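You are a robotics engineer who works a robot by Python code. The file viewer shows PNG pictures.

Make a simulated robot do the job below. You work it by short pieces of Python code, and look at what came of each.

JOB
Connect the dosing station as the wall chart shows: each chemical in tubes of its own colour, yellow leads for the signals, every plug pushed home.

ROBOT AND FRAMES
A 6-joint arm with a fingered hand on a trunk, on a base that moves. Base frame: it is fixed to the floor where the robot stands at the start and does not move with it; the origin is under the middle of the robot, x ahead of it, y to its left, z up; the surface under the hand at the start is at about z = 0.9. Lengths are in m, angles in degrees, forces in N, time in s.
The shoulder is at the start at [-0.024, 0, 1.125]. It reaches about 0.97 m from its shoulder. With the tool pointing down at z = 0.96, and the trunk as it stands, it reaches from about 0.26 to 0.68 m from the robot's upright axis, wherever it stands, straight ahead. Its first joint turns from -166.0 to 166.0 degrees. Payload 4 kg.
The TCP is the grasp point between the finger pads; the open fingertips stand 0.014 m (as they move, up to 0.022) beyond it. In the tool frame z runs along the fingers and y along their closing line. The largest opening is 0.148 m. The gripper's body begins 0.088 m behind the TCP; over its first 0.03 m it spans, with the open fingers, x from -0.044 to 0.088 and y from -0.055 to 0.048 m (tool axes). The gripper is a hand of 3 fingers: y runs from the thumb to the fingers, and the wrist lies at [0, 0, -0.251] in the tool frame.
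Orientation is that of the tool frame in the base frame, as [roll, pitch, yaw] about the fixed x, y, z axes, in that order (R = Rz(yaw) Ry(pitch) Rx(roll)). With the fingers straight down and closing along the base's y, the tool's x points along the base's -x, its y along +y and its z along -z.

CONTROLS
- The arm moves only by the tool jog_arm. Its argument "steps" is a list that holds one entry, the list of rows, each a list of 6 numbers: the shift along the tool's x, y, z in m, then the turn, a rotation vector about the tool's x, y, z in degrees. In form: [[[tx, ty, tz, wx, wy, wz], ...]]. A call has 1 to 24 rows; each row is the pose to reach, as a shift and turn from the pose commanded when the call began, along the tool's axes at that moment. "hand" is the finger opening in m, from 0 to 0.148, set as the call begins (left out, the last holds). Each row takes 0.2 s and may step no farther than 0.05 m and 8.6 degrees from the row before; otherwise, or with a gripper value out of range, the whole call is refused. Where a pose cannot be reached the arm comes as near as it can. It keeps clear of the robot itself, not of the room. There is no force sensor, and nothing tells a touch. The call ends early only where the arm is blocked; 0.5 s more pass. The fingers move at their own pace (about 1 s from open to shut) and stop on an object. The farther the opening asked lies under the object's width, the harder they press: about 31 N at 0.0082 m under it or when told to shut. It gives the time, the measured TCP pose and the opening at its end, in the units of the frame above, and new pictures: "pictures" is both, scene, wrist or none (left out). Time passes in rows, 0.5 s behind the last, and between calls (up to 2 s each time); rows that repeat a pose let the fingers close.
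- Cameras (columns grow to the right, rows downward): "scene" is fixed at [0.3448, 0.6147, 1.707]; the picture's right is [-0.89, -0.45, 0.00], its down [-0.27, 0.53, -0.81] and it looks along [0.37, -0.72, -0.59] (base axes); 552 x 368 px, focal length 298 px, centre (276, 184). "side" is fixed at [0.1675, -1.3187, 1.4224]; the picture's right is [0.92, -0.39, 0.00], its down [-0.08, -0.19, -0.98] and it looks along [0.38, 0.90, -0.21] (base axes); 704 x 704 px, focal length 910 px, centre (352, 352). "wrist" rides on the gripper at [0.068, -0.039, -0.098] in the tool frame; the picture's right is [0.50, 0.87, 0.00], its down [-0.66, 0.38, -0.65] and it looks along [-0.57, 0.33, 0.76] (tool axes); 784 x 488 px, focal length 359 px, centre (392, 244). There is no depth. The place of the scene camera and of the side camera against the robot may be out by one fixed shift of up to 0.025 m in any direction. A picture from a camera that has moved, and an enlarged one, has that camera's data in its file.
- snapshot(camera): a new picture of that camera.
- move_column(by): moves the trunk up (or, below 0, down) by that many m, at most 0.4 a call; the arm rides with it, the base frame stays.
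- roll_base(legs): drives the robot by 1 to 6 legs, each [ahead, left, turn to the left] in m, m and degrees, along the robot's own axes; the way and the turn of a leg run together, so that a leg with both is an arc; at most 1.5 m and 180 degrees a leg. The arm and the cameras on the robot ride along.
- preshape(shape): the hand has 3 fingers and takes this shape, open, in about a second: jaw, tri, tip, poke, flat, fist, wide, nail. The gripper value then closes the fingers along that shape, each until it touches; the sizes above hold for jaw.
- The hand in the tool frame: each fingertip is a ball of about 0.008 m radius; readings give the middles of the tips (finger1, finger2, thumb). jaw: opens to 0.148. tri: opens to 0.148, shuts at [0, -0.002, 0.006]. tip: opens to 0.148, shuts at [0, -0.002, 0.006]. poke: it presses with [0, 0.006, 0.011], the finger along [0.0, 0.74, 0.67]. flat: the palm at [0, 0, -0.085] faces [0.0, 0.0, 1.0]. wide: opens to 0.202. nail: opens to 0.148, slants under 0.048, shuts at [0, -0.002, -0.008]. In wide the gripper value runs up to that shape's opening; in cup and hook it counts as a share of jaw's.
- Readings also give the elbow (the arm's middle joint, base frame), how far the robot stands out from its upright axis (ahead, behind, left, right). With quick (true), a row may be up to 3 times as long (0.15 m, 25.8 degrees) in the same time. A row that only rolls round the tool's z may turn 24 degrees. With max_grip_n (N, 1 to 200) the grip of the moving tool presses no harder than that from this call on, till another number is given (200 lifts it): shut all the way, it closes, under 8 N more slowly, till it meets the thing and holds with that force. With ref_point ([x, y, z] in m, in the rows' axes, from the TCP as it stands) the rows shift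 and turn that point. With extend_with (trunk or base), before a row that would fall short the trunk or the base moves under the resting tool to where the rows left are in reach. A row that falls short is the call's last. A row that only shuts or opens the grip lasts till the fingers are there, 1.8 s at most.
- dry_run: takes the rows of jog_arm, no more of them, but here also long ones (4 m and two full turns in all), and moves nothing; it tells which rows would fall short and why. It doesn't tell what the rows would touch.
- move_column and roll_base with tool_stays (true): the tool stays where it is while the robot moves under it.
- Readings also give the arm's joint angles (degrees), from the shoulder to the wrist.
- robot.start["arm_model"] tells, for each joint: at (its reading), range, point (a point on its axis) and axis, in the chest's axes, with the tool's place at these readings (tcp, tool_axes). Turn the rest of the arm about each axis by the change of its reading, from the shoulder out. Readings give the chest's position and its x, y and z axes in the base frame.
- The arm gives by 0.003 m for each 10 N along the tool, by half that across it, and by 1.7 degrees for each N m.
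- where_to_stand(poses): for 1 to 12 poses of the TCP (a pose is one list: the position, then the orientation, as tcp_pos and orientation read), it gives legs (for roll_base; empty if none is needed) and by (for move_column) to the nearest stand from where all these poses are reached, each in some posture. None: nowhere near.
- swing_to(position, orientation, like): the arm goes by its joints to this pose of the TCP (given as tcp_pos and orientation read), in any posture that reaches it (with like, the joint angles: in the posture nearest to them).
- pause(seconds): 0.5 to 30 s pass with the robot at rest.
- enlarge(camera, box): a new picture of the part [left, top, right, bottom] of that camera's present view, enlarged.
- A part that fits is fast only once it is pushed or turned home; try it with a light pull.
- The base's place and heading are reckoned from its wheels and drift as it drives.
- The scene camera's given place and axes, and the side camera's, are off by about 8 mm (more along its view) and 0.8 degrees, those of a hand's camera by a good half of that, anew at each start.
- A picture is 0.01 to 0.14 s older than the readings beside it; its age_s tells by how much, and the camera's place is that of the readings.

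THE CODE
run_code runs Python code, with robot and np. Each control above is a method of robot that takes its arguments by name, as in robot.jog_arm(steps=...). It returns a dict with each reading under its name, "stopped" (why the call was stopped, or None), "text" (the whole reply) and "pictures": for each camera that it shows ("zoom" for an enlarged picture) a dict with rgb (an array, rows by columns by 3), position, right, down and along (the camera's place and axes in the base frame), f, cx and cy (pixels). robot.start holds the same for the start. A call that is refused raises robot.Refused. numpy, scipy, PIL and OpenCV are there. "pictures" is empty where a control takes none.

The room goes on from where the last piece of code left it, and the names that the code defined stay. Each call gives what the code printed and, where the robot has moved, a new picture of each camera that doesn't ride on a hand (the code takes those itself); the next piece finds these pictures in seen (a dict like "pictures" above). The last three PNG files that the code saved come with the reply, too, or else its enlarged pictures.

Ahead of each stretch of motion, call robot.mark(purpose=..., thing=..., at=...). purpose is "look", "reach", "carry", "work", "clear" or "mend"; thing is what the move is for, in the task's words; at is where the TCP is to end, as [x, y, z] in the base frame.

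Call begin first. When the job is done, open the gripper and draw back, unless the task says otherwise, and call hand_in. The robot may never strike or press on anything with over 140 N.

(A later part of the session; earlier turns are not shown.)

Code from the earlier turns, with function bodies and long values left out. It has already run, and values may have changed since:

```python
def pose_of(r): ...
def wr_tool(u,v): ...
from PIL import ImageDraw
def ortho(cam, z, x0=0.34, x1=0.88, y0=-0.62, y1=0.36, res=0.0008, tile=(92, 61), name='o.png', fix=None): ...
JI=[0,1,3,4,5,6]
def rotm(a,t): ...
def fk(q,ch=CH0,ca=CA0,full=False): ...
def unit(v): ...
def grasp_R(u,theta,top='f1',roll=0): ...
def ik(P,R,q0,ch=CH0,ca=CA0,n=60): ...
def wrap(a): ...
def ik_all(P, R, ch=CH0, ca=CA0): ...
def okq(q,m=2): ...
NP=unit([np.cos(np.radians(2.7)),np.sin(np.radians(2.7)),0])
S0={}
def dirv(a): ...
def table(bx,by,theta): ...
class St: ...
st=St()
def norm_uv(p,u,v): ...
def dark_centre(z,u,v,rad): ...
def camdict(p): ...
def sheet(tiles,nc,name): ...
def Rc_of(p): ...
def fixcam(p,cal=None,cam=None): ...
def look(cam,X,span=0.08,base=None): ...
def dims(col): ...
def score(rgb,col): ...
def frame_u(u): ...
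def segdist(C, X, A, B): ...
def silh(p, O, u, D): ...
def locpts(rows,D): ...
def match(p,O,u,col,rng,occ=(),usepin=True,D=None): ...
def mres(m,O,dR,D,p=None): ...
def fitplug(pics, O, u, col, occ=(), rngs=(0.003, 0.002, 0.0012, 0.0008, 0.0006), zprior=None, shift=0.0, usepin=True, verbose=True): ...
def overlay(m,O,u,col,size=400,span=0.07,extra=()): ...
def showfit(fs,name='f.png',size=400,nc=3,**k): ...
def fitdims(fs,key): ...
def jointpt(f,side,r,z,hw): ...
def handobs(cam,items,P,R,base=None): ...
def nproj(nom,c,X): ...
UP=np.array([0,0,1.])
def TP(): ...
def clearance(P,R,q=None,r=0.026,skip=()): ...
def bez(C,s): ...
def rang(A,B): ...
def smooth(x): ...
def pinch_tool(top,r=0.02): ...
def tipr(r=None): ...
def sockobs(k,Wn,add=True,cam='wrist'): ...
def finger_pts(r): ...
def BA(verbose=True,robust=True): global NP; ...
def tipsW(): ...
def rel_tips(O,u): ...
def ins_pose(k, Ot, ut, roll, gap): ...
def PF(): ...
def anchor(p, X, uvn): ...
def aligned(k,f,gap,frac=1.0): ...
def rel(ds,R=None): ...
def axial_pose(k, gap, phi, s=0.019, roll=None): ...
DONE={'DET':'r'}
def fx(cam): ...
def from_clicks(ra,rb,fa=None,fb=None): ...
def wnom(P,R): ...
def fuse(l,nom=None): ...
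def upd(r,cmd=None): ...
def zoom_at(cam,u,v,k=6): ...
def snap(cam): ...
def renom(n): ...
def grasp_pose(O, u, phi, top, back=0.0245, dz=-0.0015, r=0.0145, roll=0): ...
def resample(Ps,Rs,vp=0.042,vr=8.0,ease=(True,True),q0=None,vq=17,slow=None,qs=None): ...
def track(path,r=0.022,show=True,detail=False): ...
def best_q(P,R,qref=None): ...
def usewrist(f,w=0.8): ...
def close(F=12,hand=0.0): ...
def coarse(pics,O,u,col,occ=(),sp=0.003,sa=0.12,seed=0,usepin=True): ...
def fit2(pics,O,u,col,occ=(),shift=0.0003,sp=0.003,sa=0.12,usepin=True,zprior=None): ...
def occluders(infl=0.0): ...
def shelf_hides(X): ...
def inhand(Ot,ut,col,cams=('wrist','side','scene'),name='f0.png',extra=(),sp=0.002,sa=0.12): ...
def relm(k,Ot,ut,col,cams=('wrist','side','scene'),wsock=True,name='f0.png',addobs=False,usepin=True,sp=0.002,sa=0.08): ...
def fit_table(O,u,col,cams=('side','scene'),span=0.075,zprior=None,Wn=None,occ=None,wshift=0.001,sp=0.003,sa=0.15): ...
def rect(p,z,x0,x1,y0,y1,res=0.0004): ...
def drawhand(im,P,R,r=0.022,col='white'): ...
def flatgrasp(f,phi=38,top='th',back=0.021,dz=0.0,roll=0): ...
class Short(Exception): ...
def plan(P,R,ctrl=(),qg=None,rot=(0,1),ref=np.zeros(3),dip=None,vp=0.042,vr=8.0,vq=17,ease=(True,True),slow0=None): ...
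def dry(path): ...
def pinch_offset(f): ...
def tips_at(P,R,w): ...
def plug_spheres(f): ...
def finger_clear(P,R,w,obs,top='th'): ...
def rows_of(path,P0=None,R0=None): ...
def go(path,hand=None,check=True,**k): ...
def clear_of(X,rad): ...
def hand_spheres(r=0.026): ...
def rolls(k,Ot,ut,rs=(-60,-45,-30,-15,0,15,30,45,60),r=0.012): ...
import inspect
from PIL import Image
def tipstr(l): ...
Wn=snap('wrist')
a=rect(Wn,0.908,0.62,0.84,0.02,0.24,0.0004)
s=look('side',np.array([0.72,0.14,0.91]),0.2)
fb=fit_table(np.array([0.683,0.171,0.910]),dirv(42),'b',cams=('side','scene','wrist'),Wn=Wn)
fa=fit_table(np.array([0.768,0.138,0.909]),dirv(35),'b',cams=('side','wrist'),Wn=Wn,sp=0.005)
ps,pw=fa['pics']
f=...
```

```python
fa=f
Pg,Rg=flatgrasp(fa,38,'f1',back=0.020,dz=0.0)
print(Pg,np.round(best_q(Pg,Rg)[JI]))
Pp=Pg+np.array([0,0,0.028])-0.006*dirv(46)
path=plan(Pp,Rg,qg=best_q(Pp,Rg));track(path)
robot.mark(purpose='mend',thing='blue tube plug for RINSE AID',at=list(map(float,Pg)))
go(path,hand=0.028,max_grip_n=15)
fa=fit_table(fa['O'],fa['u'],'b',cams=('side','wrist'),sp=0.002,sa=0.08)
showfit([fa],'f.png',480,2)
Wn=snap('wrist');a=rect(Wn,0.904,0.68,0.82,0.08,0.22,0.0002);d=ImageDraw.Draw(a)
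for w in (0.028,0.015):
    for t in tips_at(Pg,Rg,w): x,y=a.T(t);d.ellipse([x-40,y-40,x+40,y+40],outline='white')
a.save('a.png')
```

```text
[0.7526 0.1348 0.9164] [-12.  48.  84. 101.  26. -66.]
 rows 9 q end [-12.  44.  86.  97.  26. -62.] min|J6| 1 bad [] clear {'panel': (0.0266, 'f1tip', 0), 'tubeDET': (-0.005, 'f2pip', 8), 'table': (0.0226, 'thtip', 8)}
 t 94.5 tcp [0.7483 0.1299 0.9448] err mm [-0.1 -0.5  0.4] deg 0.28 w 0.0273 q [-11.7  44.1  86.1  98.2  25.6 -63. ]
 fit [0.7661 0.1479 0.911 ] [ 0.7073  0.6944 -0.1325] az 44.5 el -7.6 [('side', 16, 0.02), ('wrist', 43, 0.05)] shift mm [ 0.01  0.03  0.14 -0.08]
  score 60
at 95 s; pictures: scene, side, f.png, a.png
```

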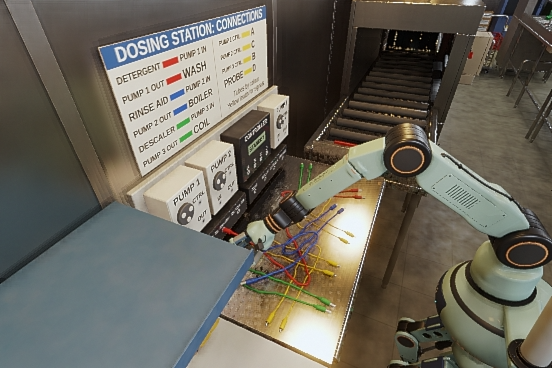

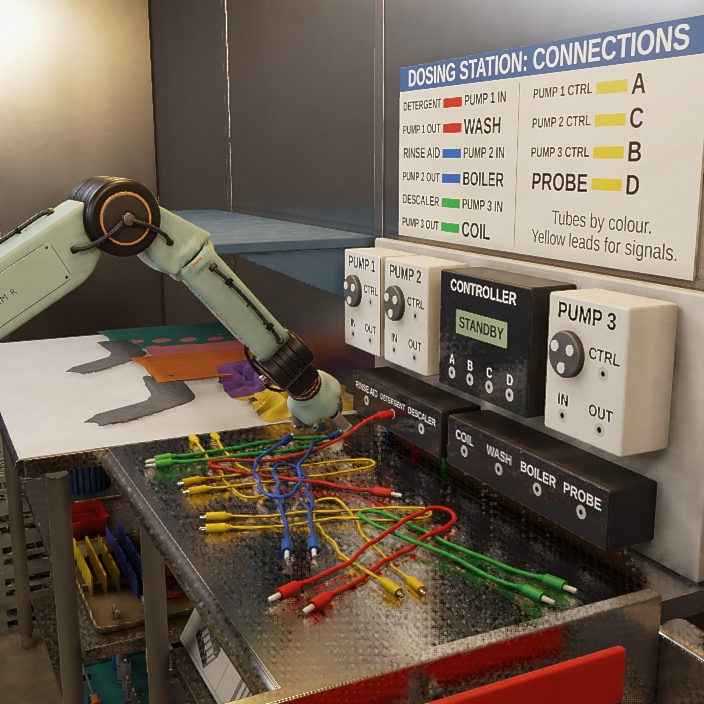

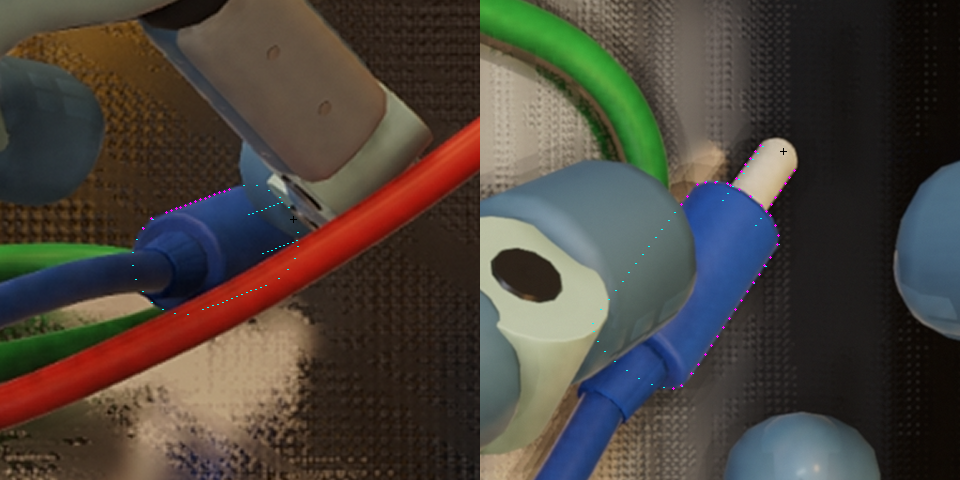

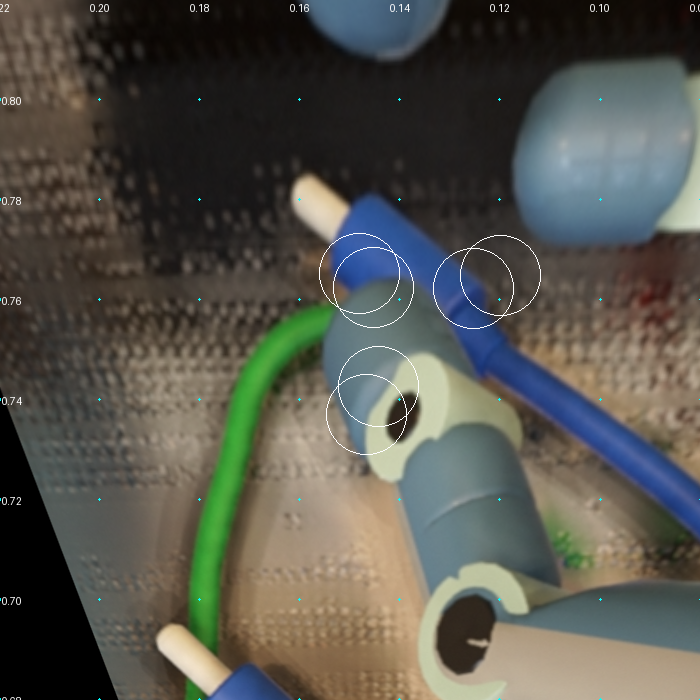

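```python
usewrist(fa)
Pg,Rg=flatgrasp(fa,38,'f1',back=0.020,dz=0.0)
robot.mark(purpose='reach',thing='blue tube plug for RINSE AID',at=list(map(float,Pg)))
Po=Pg+np.array([0,0,0.004])
path=plan(Po,Rg,vp=0.014)
go(path)
print(np.round(tipsW(),4))
go([(Pg+np.array([0,0,d]),Rg) for d in (0.003,0.002,0.001,0.001)],hand=0.0105,max_grip_n=15)
print(tipstr(st.r),np.round(tipsW(),4))
u=fa['u'];Ot=st.R.T@(fa['O']-st.P);ut=st.R.T@unit([u[0],u[1],0])
robot.mark(purpose='carry',thing='blue tube plug to RINSE AID',at=list(map(float,S0['RINSE']-0.02*NP)))
go([(st.P+np.array([0.1*d,0.3*d,d]),st.R) for d in (0.006,0.014,0.024,0.032)])
print(tipstr(st.r))
f=inhand(Ot,ut,'b');print(pinch_offset(f))
```

```text
t 95.6 tcp [0.7517 0.1356 0.9209] err mm [-0.8  1.1  0.5] deg 0.21 w 0.0274 q [-12.5  47.   84.9 103.6  24.3 -67.5]
[[0.7644 0.1493 0.9342]
 [0.7642 0.1206 0.9084]
 [0.7371 0.1475 0.9094]]
 t 96.9 tcp [0.753  0.1334 0.918 ] err mm [ 0.5 -1.1  0.6] deg 0.2 w 0.0153 q [-12.3  47.4  84.7 104.3  24.5 -68.2]
f1 r  8.8 t -0.4 z  2.3 | f2 r 12.8 t -2.6 z  3.8 | th r 13.6 t -0.4 z  4.8 [[0.7578 0.1388 0.9235]
 [0.762  0.1249 0.9125]
 [0.7444 0.1413 0.9094]]
 t 98.2 tcp [0.7565 0.1425 0.9481] err mm [ 0.3 -0.6 -1.9] deg 0.11 w 0.0132 q [-13.1  44.8  83.7  96.8  23.2 -59.5]
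f1 r  7.6 t -1.3 z  3.0 | f2 r 13.1 t -3.4 z  4.5 | th r 14.3 t  0.2 z  6.1
 fit [0.7669 0.1553 0.9402] [ 0.6136  0.7806 -0.1189] az 51.8 el -6.8 [('wrist', 19, 0.07), ('side', 9, 0.03)] shift mm [ 0.02  0.   -0.06  0.06]
 in hand [0.0043 0.0003 0.0178] [0.5075 0.146  0.8492] phi 31.9 tips [[-10.8, 0.6, 10.9], [-17.0, -12.9, 0.4], [-14.2, 12.5, -3.0]] score 34
(np.float64(-1.339381684645803), np.float64(-15.6074475220863))
at 98 s; pictures: scene, side, f0.png
```

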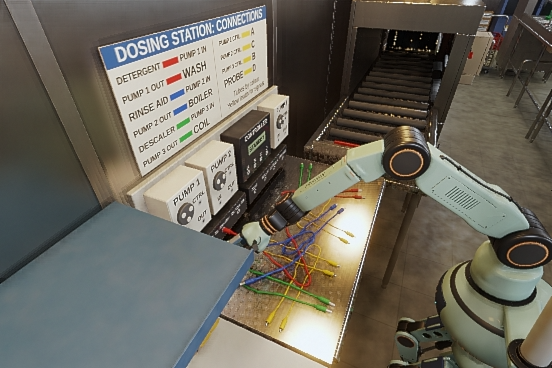

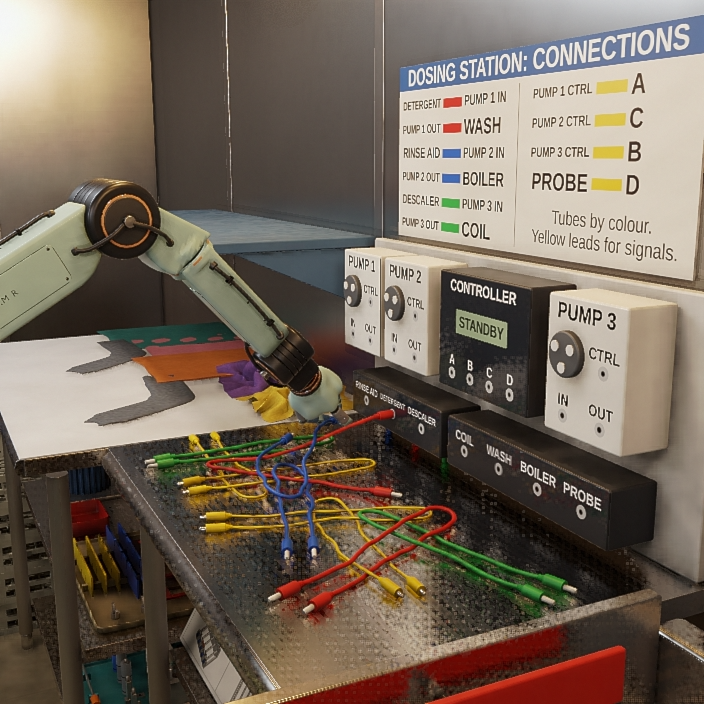

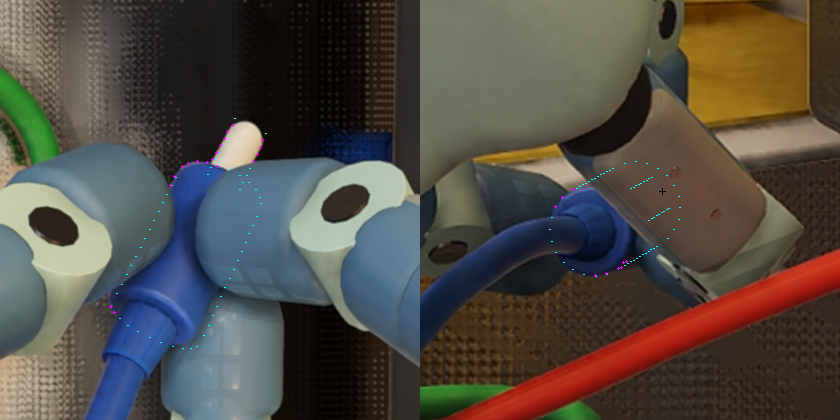

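```python
k='RINSE';st.target=k
rolls(k,f['Ot'],f['ut'],rs=(-30,-15,0,15))
P,R=ins_pose(k,f['Ot'],f['ut'],-15,0.028);qg=best_q(P,R)
path=plan(P,R,ctrl=[P-0.015*NP+0.004*UP],qg=qg);qs,bad,worst=track(path,r=0.014)
if not bad and all(v[0]>0 for kk,v in worst.items() if not kk.startswith('tube')):
    go(path);print(tipstr(st.r))
    f=relm(k,f['Ot'],f['ut'],'b',sp=0.003,sa=0.15);print(pinch_offset(f))
```

```text
now [-13.1  44.8  83.7  96.8  23.2 -59.5]
-30 [-21  48  81   5 -19 101] {'panel': (-0.0034, 'f1tip')}
-15 [-24  48  78  43 -17  53] {'panel': (-0.0034, 'f1tip')}
0 [-27  50  74  72 -23  13] {'panel': (-0.0034, 'f1tip')}
15 [-30  53  69  84 -33  -9] {'panel': (-0.0034, 'f1tip')}
 rows 12 q end [-25.  45.  85.  38. -21.  59.] min|J6| 1 bad [] clear {'plugDET': (0.0295, 'f2pip', 0), 'tubeDET': (0.0038, 'f2pip', 0), 'panel': (0.0236, 'f1tip', 11)}
 t 103.1 tcp [0.7828 0.1599 0.9716] err mm [-0.2  1.1  0.8] deg 0.44 w 0.0105 q [-24.8  45.   84.9  39.2 -19.9  57.9]
f1 r 13.0 t  0.7 z  5.8 | f2 r 13.3 t -0.7 z  5.2 | th r 12.6 t -0.4 z  5.9
 sock RINSE off mm [ 0.05 -0.3 ]
 fit [0.7962 0.158  0.9646] [ 0.996  -0.0054 -0.0892] az -0.3 el -5.1 [('wrist', 6, 0.04), ('side', 1, 0.0)] shift mm [-0. -0. -0. -0.]
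 front face rel mm [-32.29  -3.79  -0.78] pin tip [-16.37  -4.68  -2.2 ] yaw -3.2 pitch -5.1 phi 28.5 tips [[-2.7, -3.2, 13.0], [-12.7, -5.4, -6.6], [-11.5, 15.2, 2.9]] score 3
(np.float64(-2.9520993408965275), np.float64(-12.092124973097906))
at 103 s; pictures: scene, side, f0.png
```

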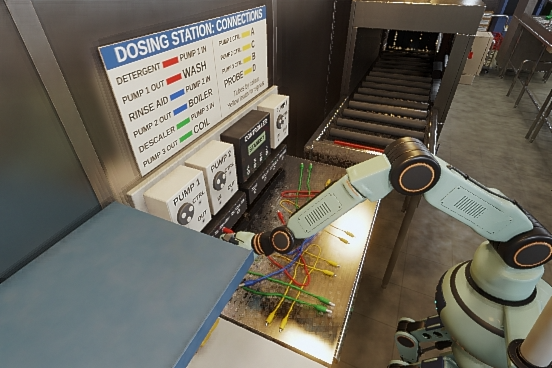

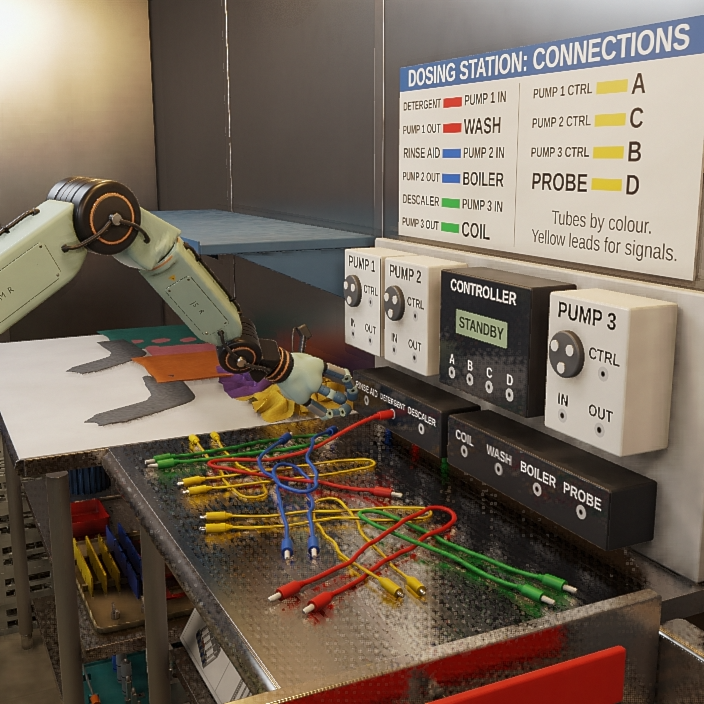

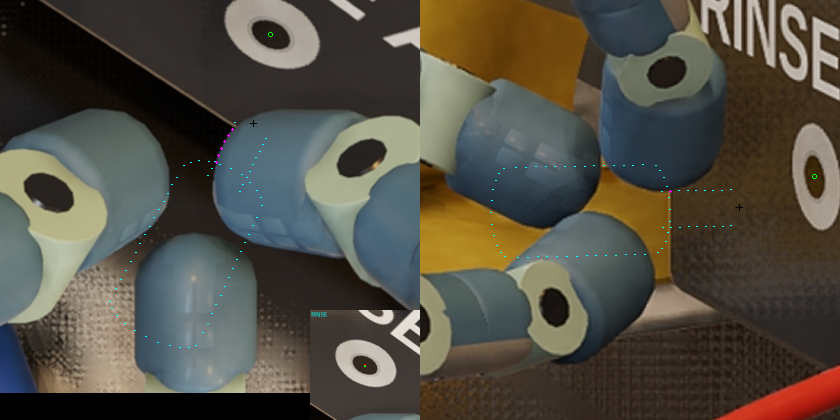

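```python
Wn=snap('wrist')
a=rect(Wn,0.908,0.64,0.82,0.06,0.24,0.0003)
s=look('side',np.array([0.74,0.14,0.91]),0.12)
sheet([a,Image.fromarray(s['rgb']).resize((600,600))],2,'a.png')
```

```text
at 103 s; pictures: a.png
```

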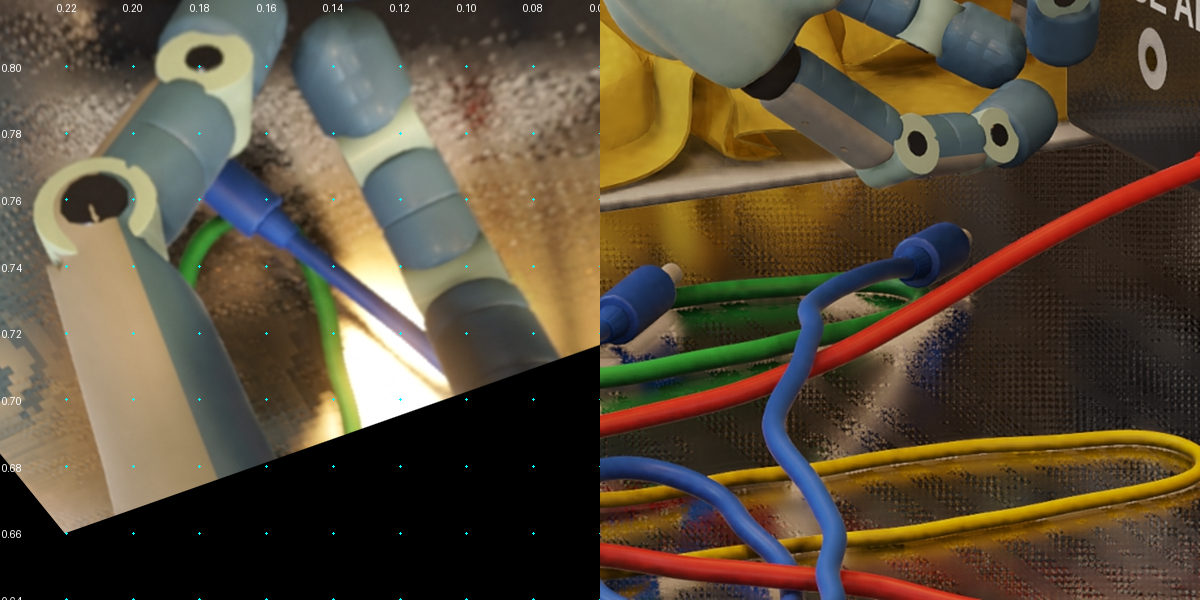

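```python
best=None
for O in ([0.770,0.172,0.911],[0.768,0.166,0.913],[0.772,0.177,0.909]):
    f=fit_table(np.array(O),unit(dirv(48)+[0,0,-0.13]),'b',cams=('side','wrist'),Wn=Wn,sp=0.002,sa=0.08)
    if best is None or f['score']>best['score']: best=f
fa=best;showfit([fa],'f.png',420,2)
Pg,Rg=flatgrasp(fa,38,'f1',back=0.020,dz=0.0)
Pp=Pg+np.array([0,0,0.026])-0.005*dirv(46)
qg=best_q(Pp,Rg);path=plan(Pp,Rg,qg=qg);track(path)
```

```text
fit [0.7651 0.1746 0.9118] [ 0.6481  0.7536 -0.1101] az 49.3 el -6.3 [('side', 23, 0.15), ('wrist', 16, 0.04)] shift mm [-0.    0.    0.   -0.07]
  score 36
 fit [0.7675 0.1729 0.9133] [ 0.6295  0.7658 -0.1314] az 50.6 el -7.6 [('side', 29, 0.03), ('wrist', 12, 0.17)] shift mm [-0.05  0.    0.41 -0.35]
  score 33
 fit [0.7708 0.1808 0.9108] [ 0.651   0.7491 -0.1229] az 49.0 el -7.1 [('side', 30, 0.05), ('wrist', 15, 0.03)] shift mm [-0.02  0.    0.15 -0.18]
  score 44
 rows 10 q end [-14.  47.  81. -89. -26. 124.] min|J6| 20 bad [] clear {'panel': (0.021, 'f1tip', 0), 'tubeDET': (0.0203, 'f2pip', 8), 'table': (0.0206, 'thtip', 9)}
at 103 s; pictures: f.png
```

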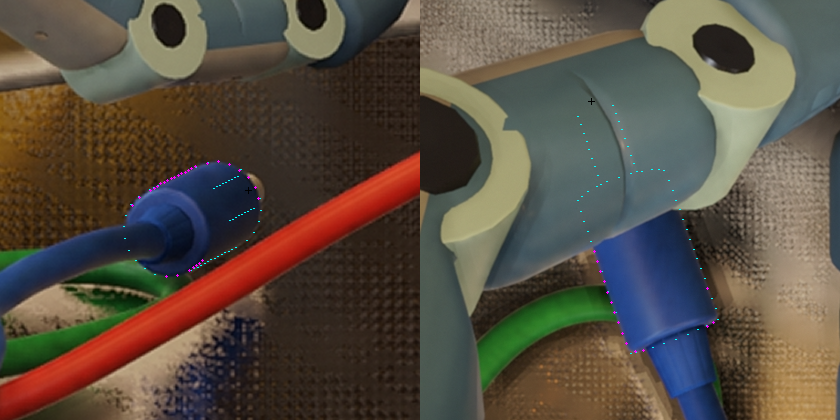

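```python
robot.mark(purpose='mend',thing='blue tube plug for RINSE AID',at=list(map(float,Pg)))
go(path,hand=0.026)
fa=fit_table(fa['O'],fa['u'],'b',cams=('side','wrist'),sp=0.002,sa=0.08)
showfit([fa],'f.png',480,2)
usewrist(fa)
Pg,Rg=flatgrasp(fa,38,'f1',back=0.021,dz=0.0)
def landing(Pg,Rg,name='a.png',h=0.07,Wn=None,z=0.904):
    Wn=Wn or snap('wrist');a=rect(Wn,z,Pg[0]-h,Pg[0]+h,Pg[1]-h,Pg[1]+h,0.0002);d=ImageDraw.Draw(a)
    for w in (0.026,0.015):
        for t in tips_at(Pg,Rg,w): x,y=a.T(t);d.ellipse([x-40,y-40,x+40,y+40],outline='white')
    a.save(name)
landing(Pg,Rg)
```

```text
t 105.6 tcp [0.7563 0.1624 0.9417] err mm [ 1.5 -0.4 -0.8] deg 0.31 w 0.0263 q [-13.7  47.   80.5 -88.3 -26.  123.2]
 fit [0.7715 0.1819 0.9105] [ 0.6553  0.7457 -0.1207] az 48.7 el -6.9 [('side', 25, 0.03), ('wrist', 43, 0.07)] shift mm [ 0.03  0.01 -0.11 -0.17]
  score 63
at 106 s; pictures: scene, side, f.png, a.png
```

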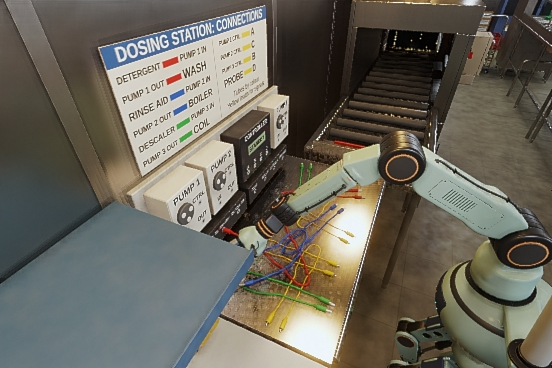

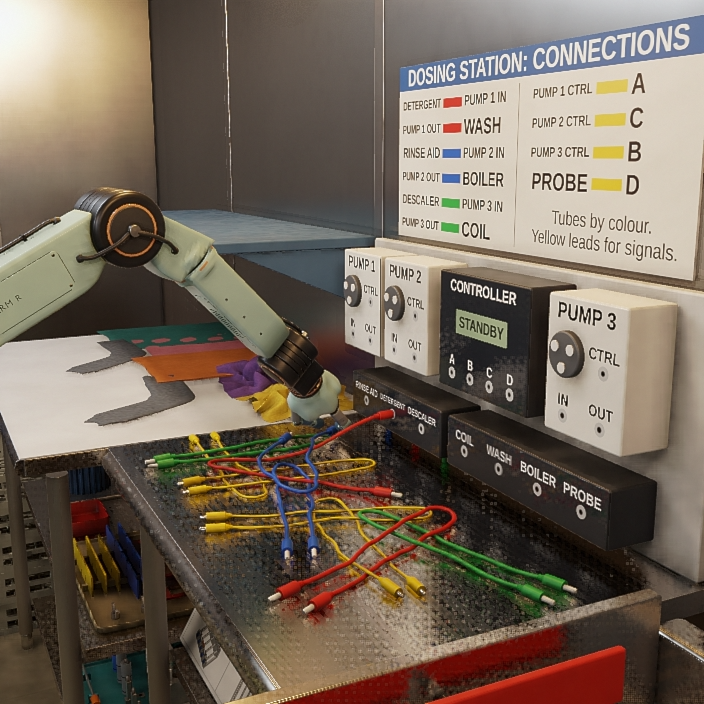

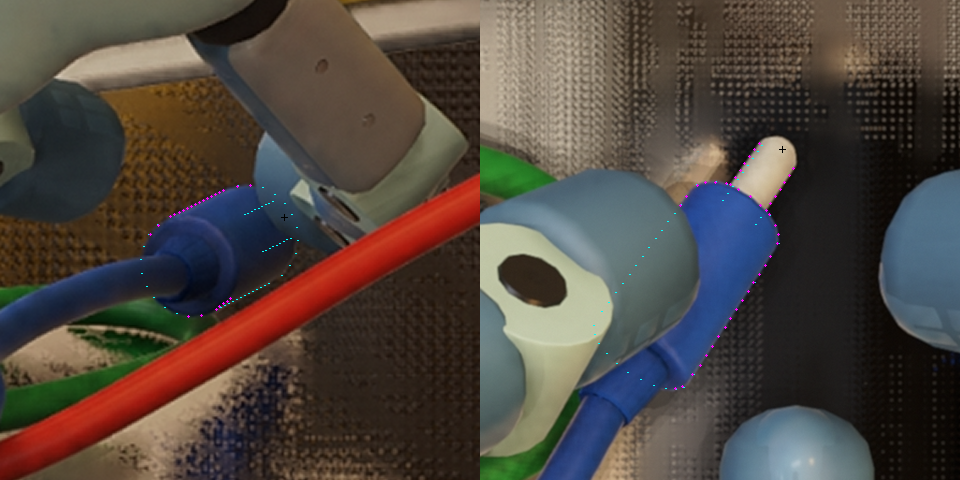

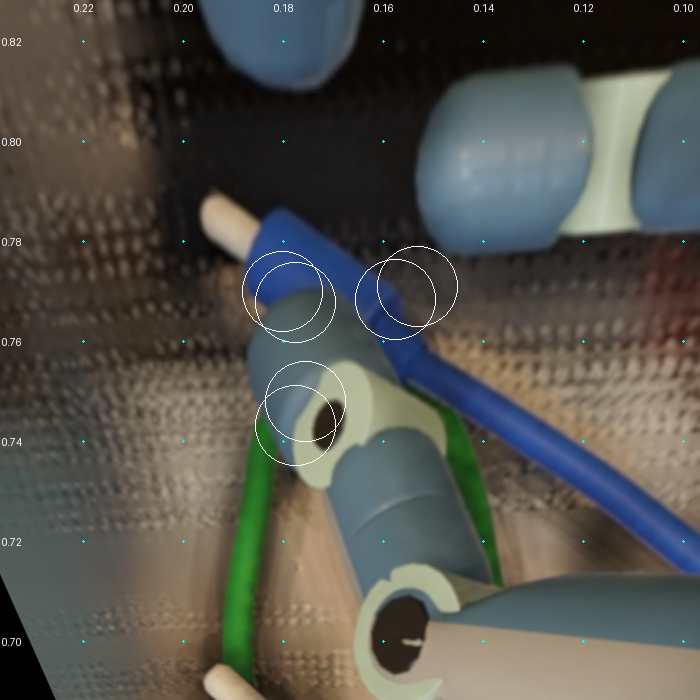

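```python
Po=Pg+np.array([0,0,0.003])
robot.mark(purpose='reach',thing='blue tube plug for RINSE AID',at=list(map(float,Pg)))
path=plan(Po,Rg,ctrl=[Po+np.array([0,0,0.002])-0.007*dirv(49)],vp=0.012)
go(path)
print(tipstr(st.r),np.round(tipsW(),4))
fa2=fit_table(fa['O'],fa['u'],'b',cams=('side','wrist'),sp=0.002,sa=0.08)
showfit([fa2],'f.png',480,2);print(rel_tips(fa2['O'],fa2['u']))
```

```text
t 106.7 tcp [0.757  0.1667 0.9213] err mm [-1.3 -0.   1.9] deg 0.32 w 0.0264 q [-14.1  49.6  79.  -86.8 -25.7 121.7]
f1 r 21.2 t  0.7 z  6.3 | f2 r 20.7 t -0.5 z  6.0 | th r 20.2 t  0.6 z  4.6 [[0.7694 0.1798 0.9341]
 [0.7698 0.1538 0.9097]
 [0.742  0.1767 0.911 ]]
 fit [0.7713 0.1817 0.9114] [ 0.6483  0.7548 -0.0997] az 49.3 el -5.7 [('side', 15, 0.04), ('wrist', 52, 0.06)] shift mm [ 0.05  0.05  0.1  -0.29]
  score 65
[[-4.9, 0.3, 22.3], [-21.9, -17.0, -3.9], [-22.7, 19.0, -2.7]]
at 107 s; pictures: scene, side, f.png
```

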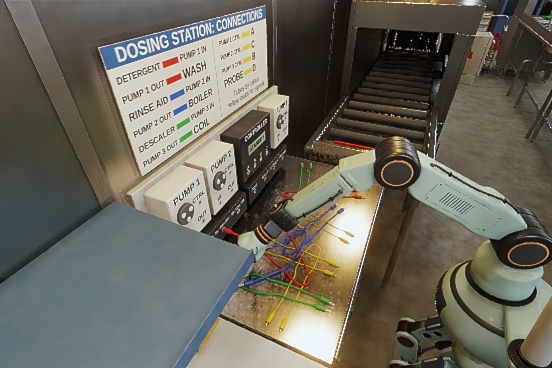

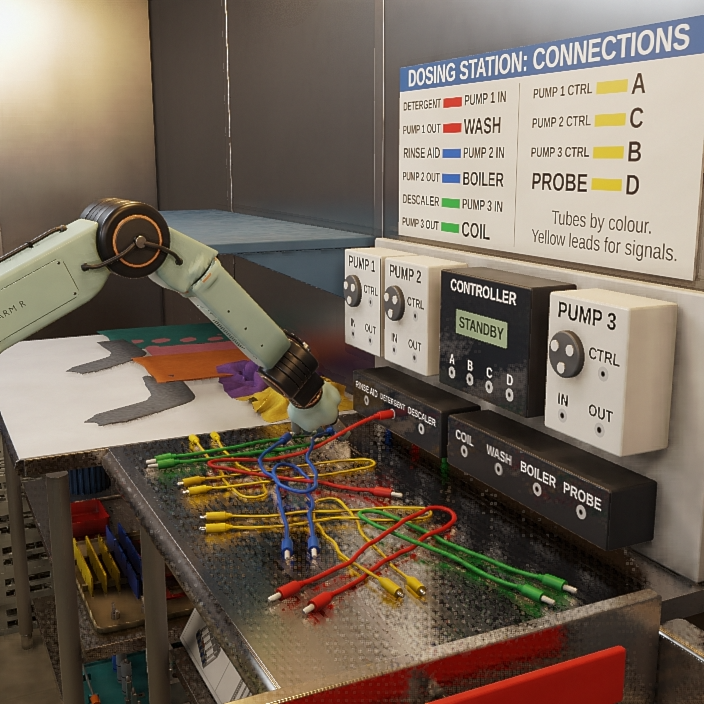

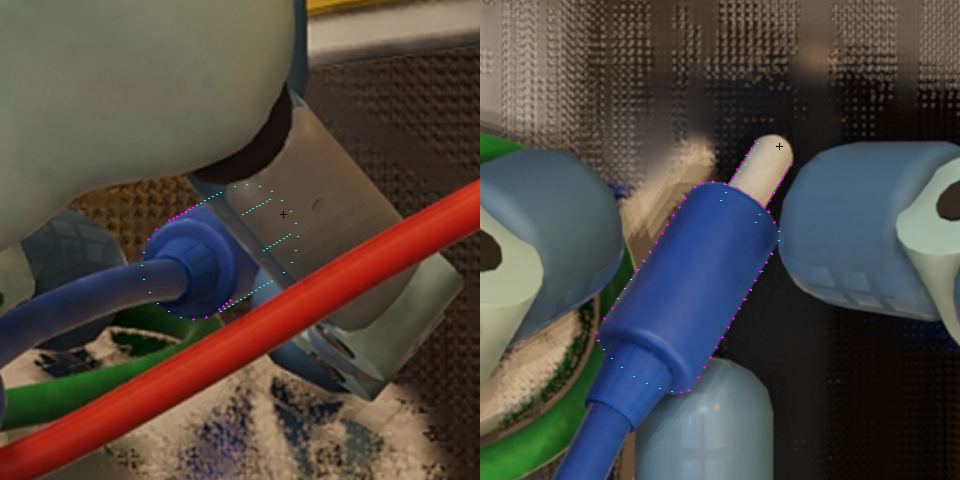

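```python
P0=st.P.copy();R0=st.R.copy();uh=dirv(49)
go([(P0+0.0015*uh*min(1,d/0.002)-np.array([0,0,d]),R0) for d in (0.001,0.002,0.003,0.004,0.004)],hand=0.0115,max_grip_n=6)
print(tipstr(st.r),np.round(tipsW(),4))
Ot=st.R.T@(fa2['O']-st.P);ut=st.R.T@fa2['u']
f=inhand(Ot,ut,'b',name='f0.png');print(pinch_offset(f))
robot.mark(purpose='carry',thing='blue tube plug to RINSE AID',at=list(map(float,S0['RINSE']-0.02*NP)))
go([(st.P+np.array([0,0,d]),st.R) for d in (0.006,0.014,0.024,0.032)])
print(tipstr(st.r))
f=inhand(f['Ot'],f['ut'],'b',name='f1.png');print(pinch_offset(f))
```

```text
t 107.8 tcp [0.7582 0.1672 0.9176] err mm [ 0.2 -0.7  0.3] deg 0.04 w 0.0175 q [-14.1  50.1  78.7 -86.4 -25.7 121.3]
f1 r 12.6 t  0.4 z  4.0 | f2 r 14.0 t -0.8 z  5.4 | th r 14.2 t  0.3 z  4.2 [[0.7656 0.1752 0.925 ]
 [0.7678 0.1593 0.9093]
 [0.7482 0.1747 0.9096]]
 fit [0.7713 0.1821 0.9108] [ 0.6369  0.7562 -0.1499] az 49.9 el -8.6 [('wrist', 26, 0.09), ('side', 7, 0.03)] shift mm [-0.03 -0.01  0.18 -0.06]
 in hand [0.0059 0.0036 0.0198] [0.4333 0.2312 0.8711] phi 29.4 tips [[-11.0, -0.1, 12.7], [-19.2, -12.0, -4.5], [-20.1, 12.9, -4.2]] score 38
(np.float64(-4.353602982026436), np.float64(-19.642145997261178))
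 t 109.3 tcp [0.7584 0.1684 0.947 ] err mm [ 0.3  1.2 -2.6] deg 0.16 w 0.0171 q [-14.3  47.1  79.1 -91.8 -25.4 127.4]
f1 r 12.8 t -0.7 z  4.1 | f2 r 15.8 t -1.4 z  4.9 | th r 14.2 t  0.3 z  4.2
 fit [0.7708 0.1832 0.9399] [ 0.6338  0.7579 -0.1546] az 50.1 el -8.9 [('wrist', 30, 0.03), ('side', 15, 0.13)] shift mm [ 0.05 -0.01 -0.05  0.34]
 in hand [0.0057 0.0028 0.0196] [0.4332 0.2277 0.8721] phi 29.3 tips [[-10.3, 0.4, 13.2], [-19.5, -14.4, -4.3], [-19.6, 12.5, -3.9]] score 44
(np.float64(-4.0930242401166455), np.float64(-19.543924123913836))
at 109 s; pictures: scene, side, f0.png, f1.png
```

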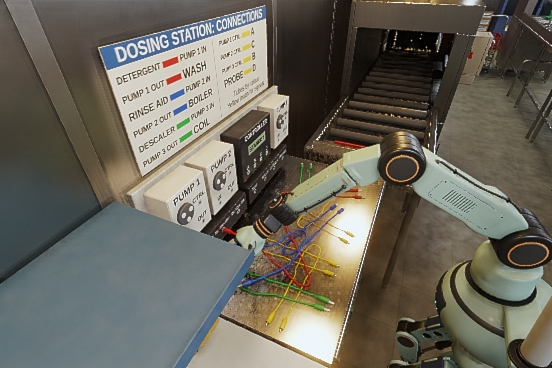

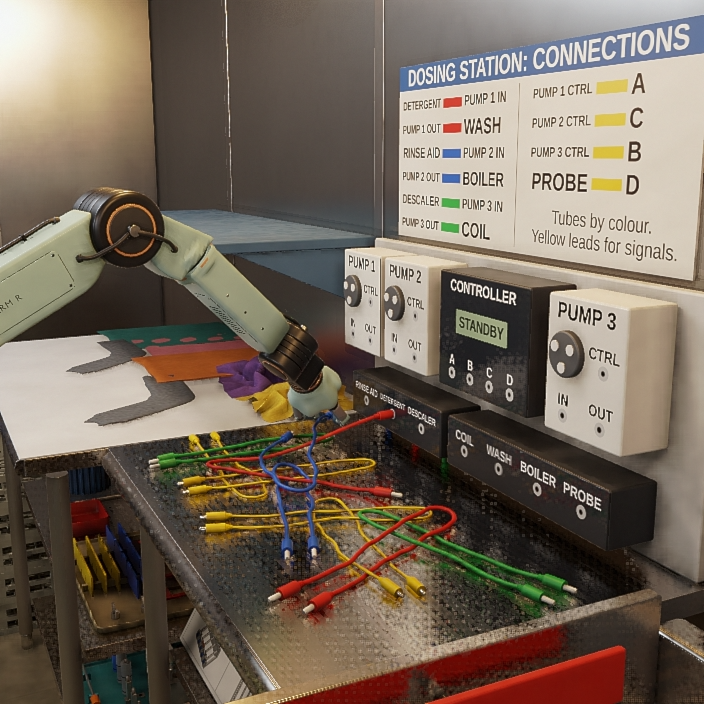

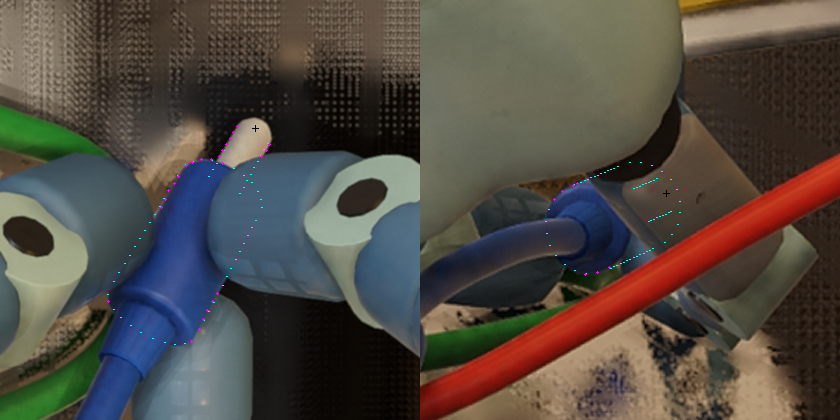

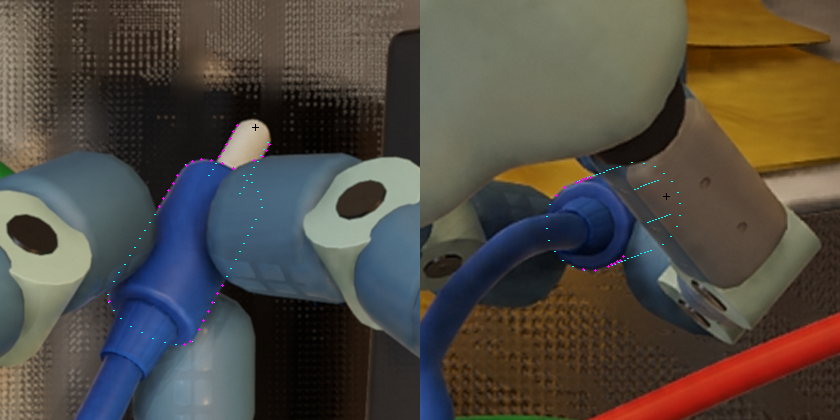

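```python
k='RINSE';st.target=k
P,R=ins_pose(k,f['Ot'],f['ut'],-15,0.028);qg=best_q(P,R)
path=plan(P,R,ctrl=[P-0.015*NP+0.004*UP],qg=qg);qs,bad,worst=track(path,r=0.014)
if not bad and all(v[0]>0 for kk,v in worst.items() if not kk.startswith('tube')):
    go(path);print(tipstr(st.r))
    f=relm(k,f['Ot'],f['ut'],'b',sp=0.003,sa=0.15);print(pinch_offset(f))
```

```text
rows 10 q end [-25.  45.  87.  35. -25.  51.] min|J6| 25 bad [] clear {'tubeDET': (0.0249, 'f2pip', 1), 'panel': (0.0266, 'f1tip', 9)}
 t 114.0 tcp [0.7792 0.1596 0.9703] err mm [-1.  -0.2  1. ] deg 0.26 w 0.0153 q [-25.4  45.2  87.2  34.7 -25.2  51.2]
f1 r 12.4 t -0.3 z  4.4 | f2 r 14.3 t -0.8 z  5.8 | th r 14.7 t -0.2 z  4.8
 sock RINSE off mm [-0.19 -0.39]
 fit [0.7997 0.1653 0.9652] [ 0.9709  0.232  -0.0593] az 13.4 el -3.4 [('wrist', 32, 0.11), ('side', 29, 0.06)] shift mm [ 0.   -0.   -0.01 -0.01]
 front face rel mm [-28.36   3.23  -0.2 ] pin tip [-12.66   6.16  -1.15] yaw 10.5 pitch -3.4 phi 24.7 tips [[-12.8, -5.0, 12.7], [-21.0, -10.6, -8.1], [-17.8, 13.6, -0.7]] score 62
(np.float64(-4.646629691915296), np.float64(-19.422505983020837))
at 115 s; pictures: scene, side, f0.png
```

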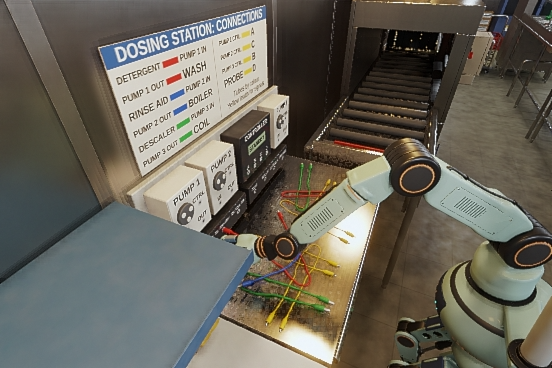

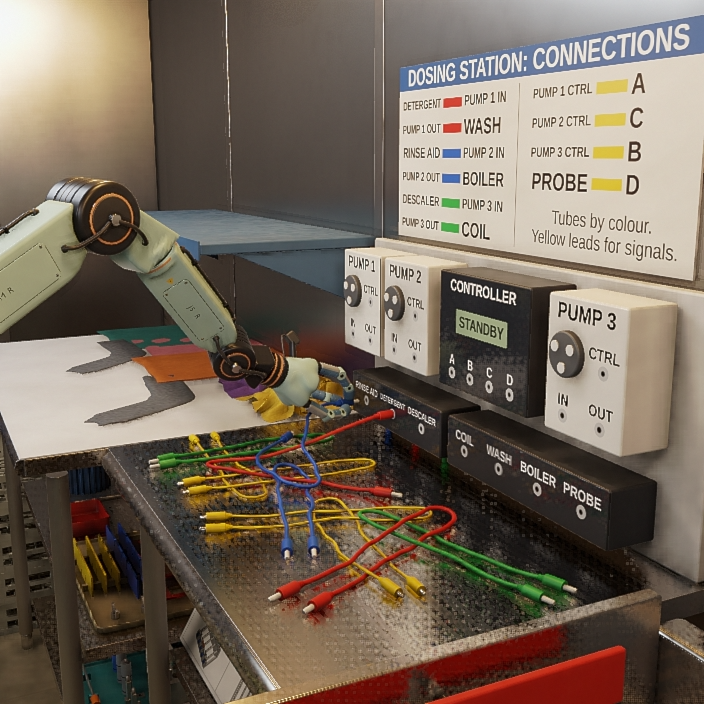

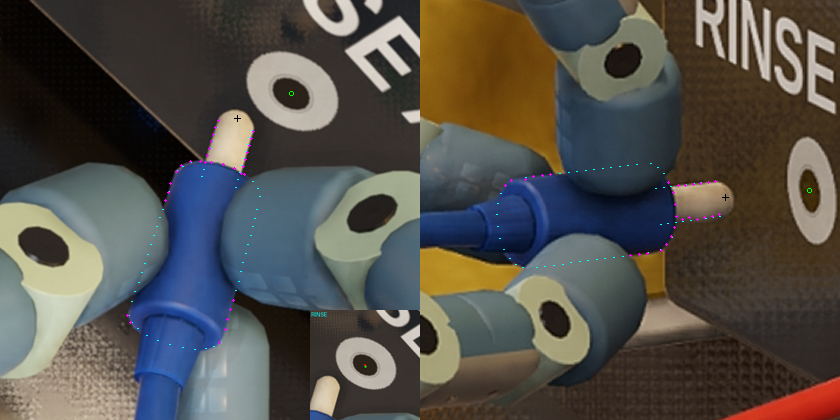

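```python
robot.mark(purpose='work',thing='blue tube plug into RINSE AID',at=list(map(float,S0[k]-0.02*NP)))
P,R=aligned(k,f,0.020)
go(plan(P,R,vp=0.01,vr=6,ease=(False,False)))
f=relm(k,f['Ot'],f['ut'],'b',sp=0.002,sa=0.1);print(tipstr(st.r),pinch_offset(f))
ang=np.degrees(np.arccos(f['u']@NP))
if f['score']>20 and ang<6 and np.linalg.norm(f['tip'][1:])<3:
    path=[aligned(k,f,g) for g in (0.0185,0.015,0.010,0.0055)]
    go(path)
    f=relm(k,f['Ot'],f['ut'],'b',wsock=False,usepin=False,name='f1.png');print(tipstr(st.r))
```

```text
t 115.7 tcp [0.7873 0.1603 0.9688] err mm [ 0.5 -0.4 -0.4] deg 0.26 w 0.015 q [-29.1  49.   82.4  54.1 -34.8  39.7]
 sock RINSE off mm [-0.28 -0.37]
 fit [0.8087 0.162  0.9652] [ 0.9981  0.0613 -0.0072] az 3.5 el -0.4 [('wrist', 32, 0.09), ('side', 34, 0.07)] shift mm [ 0.05 -0.05 -0.07  0.04]
 front face rel mm [-19.62  -0.48  -0.12] pin tip [-3.62 -0.3  -0.23] yaw 0.6 pitch -0.4 phi 24.4 tips [[-12.0, -5.0, 11.4], [-21.0, -10.3, -8.4], [-16.8, 13.5, -1.3]] score 65
f1 r 12.0 t  0.2 z  5.6 | f2 r 14.3 t -0.8 z  5.8 | th r 14.4 t  0.0 z  5.5 (np.float64(-5.069070370675054), np.float64(-18.905740699376935))
 t 119.6 tcp [0.8006 0.1619 0.9696] err mm [-0.7  0.2  0.8] deg 0.46 w 0.0151 q [-28.8  50.7  78.5  56.9 -33.6  36.4]
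 fit [0.8215 0.1634 0.9655] [0.9991 0.0396 0.0125] az 2.3 el 0.7 [('wrist', 18, 0.04), ('side', 18, 0.05)] shift mm [-0.33  0.35  0.01 -0.02]
 front face rel mm [-6.75  0.3   0.1 ] pin tip [9.25 0.13 0.3 ] yaw -0.6 pitch 0.7 phi 25.5 tips [[-12.2, -5.1, 12.3], [-20.4, -10.6, -7.4], [-16.4, 13.3, -0.4]] score 40
f1 r 11.6 t  0.2 z  4.6 | f2 r 14.3 t -0.8 z  5.8 | th r 14.4 t  0.0 z  5.5
at 120 s; pictures: scene, side, f0.png, f1.png
```

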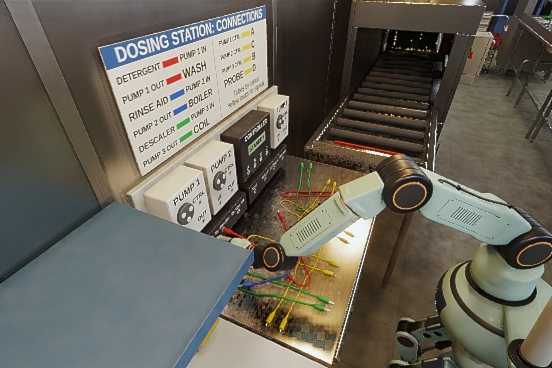

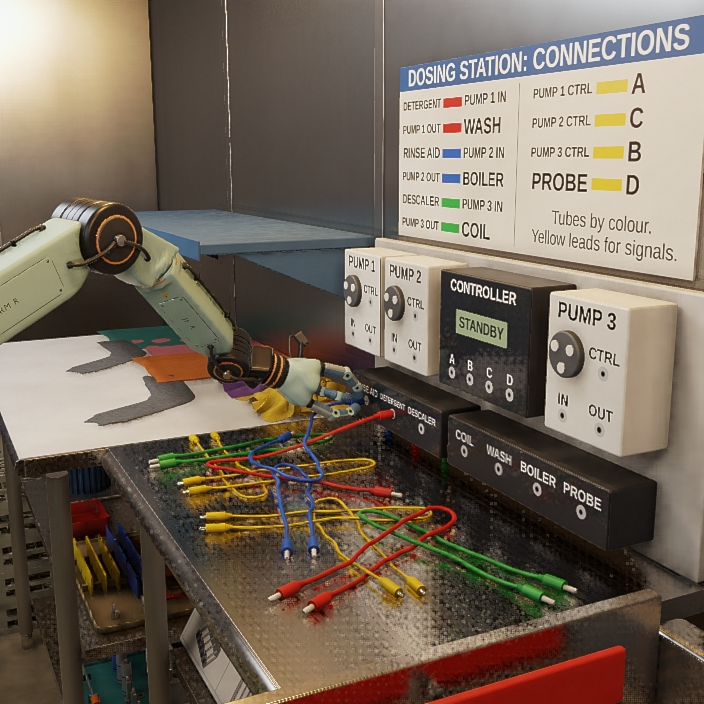

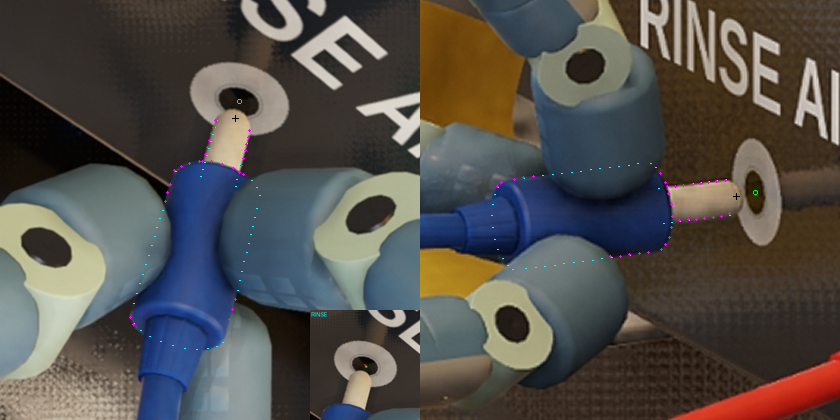

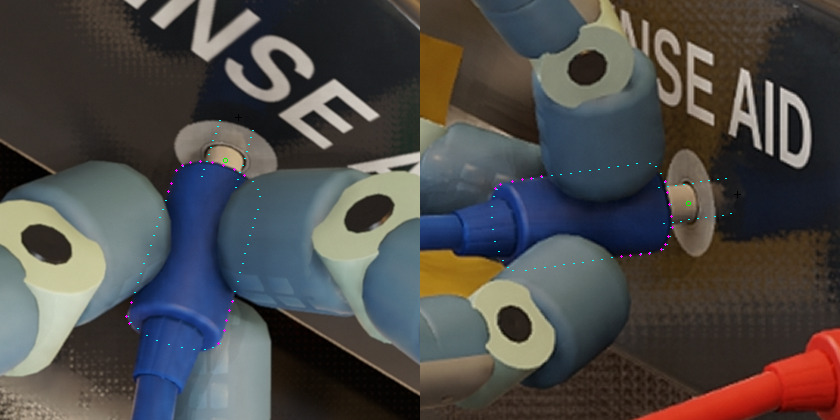

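```python
gap=-f['rel'][0]
go(rel([(0,0,0),(0,0,0),(0.5,0,0),(4,0,0),(9,0,0),(13,0,0),(gap+9.5,0,0)]),hand=0.0,max_grip_n=200)
print(tipstr(st.r))
def seat(k,col,gap=0.0,name='f0.png',sp=0.002):
    O=S0[k]-gap*NP;return relm(k,st.R.T@(O-st.P),st.R.T@NP,col,wsock=False,usepin=False,name=name,sp=sp,sa=0.04)
f=seat(k,'b',0.002,sp=0.003)
```

```text
t 121.4 tcp [0.8087 0.1623 0.971 ] err mm [-8.2 -0.4  1.4] deg 0.34 w 0.0142 q [-28.4  52.   75.8  58.1 -32.8  34.6]
f1 r 10.3 t  1.2 z  3.0 | f2 r 14.0 t -2.0 z  5.1 | th r 11.2 t  0.1 z  3.6
 fit [0.8282 0.1631 0.9659] [ 0.9983  0.0452 -0.0354] az 2.6 el -2.0 [('wrist', 15, 0.04), ('side', 16, 0.06)] shift mm [-0.08  0.1  -0.   -0.01]
 front face rel mm [-0.01 -0.31  0.54] pin tip [15.98 -0.39 -0.03] yaw -0.3 pitch -2.0 phi 22.4 tips [[-13.6, -4.8, 11.9], [-19.0, -10.6, -6.1], [-16.6, 10.9, 1.2]] score 36
at 121 s; pictures: scene, side, f0.png
```

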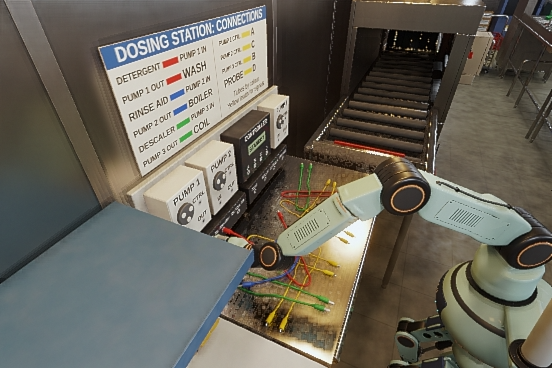

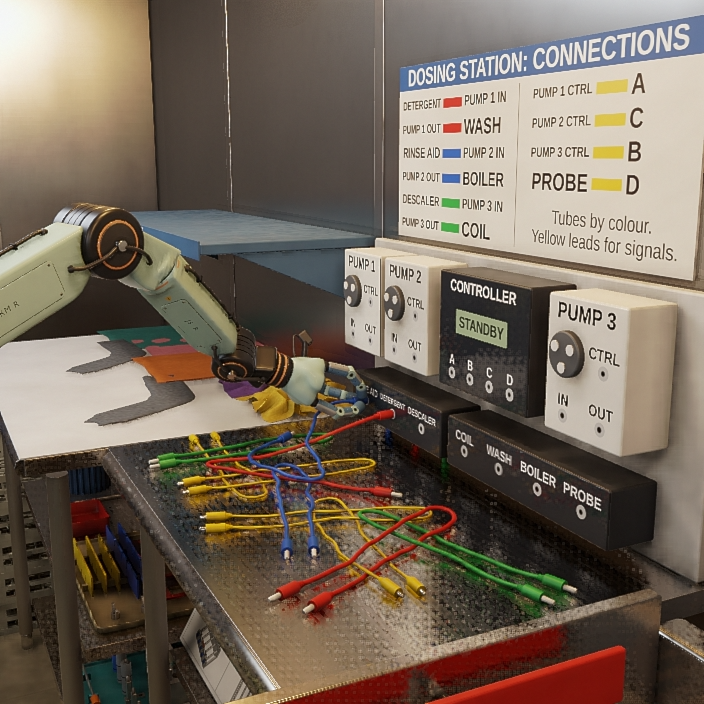

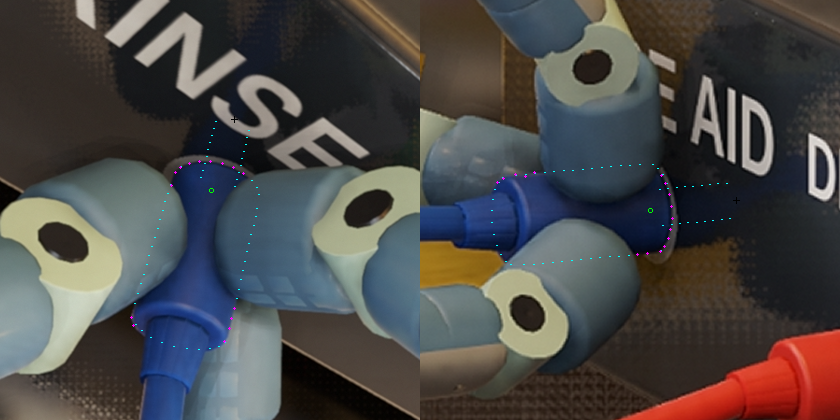

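```python
go(rel([(-6,0,0),(-9,0,0),(-11.5,0,0)]),max_grip_n=3)
f=seat(k,'b');print(tipstr(st.r))
DONE['RINSE']='b'
o=ortho('scene',0.905,fix=fx('scene'),name='o.png')
s=look('side',np.array([0.66,0.08,0.92]),0.3);Image.fromarray(s['rgb']).save('a.png')
```

```text
t 122.5 tcp [0.8071 0.1619 0.9698] err mm [ 9.9  0.2 -1.2] deg 0.11 w 0.0123 q [-28.5  51.4  77.2  56.9 -33.3  36.1]
 fit [0.8287 0.1639 0.9653] [0.999  0.0433 0.0082] az 2.5 el 0.5 [('wrist', 16, 0.03), ('side', 18, 0.02)] shift mm [-0.31  0.33  0.01 -0.03]
 front face rel mm [ 0.44  0.39 -0.06] pin tip [16.43  0.27  0.07] yaw -0.4 pitch 0.5 phi 24.9 tips [[-13.3, -3.6, 12.6], [-21.0, -12.3, -6.1], [-16.5, 12.1, -0.2]] score 40
f1 r 10.8 t -1.4 z  4.3 | f2 r 14.4 t -2.4 z  5.5 | th r 13.6 t  0.0 z  6.1
at 122 s; pictures: scene, side, f0.png, o.png, a.png
```

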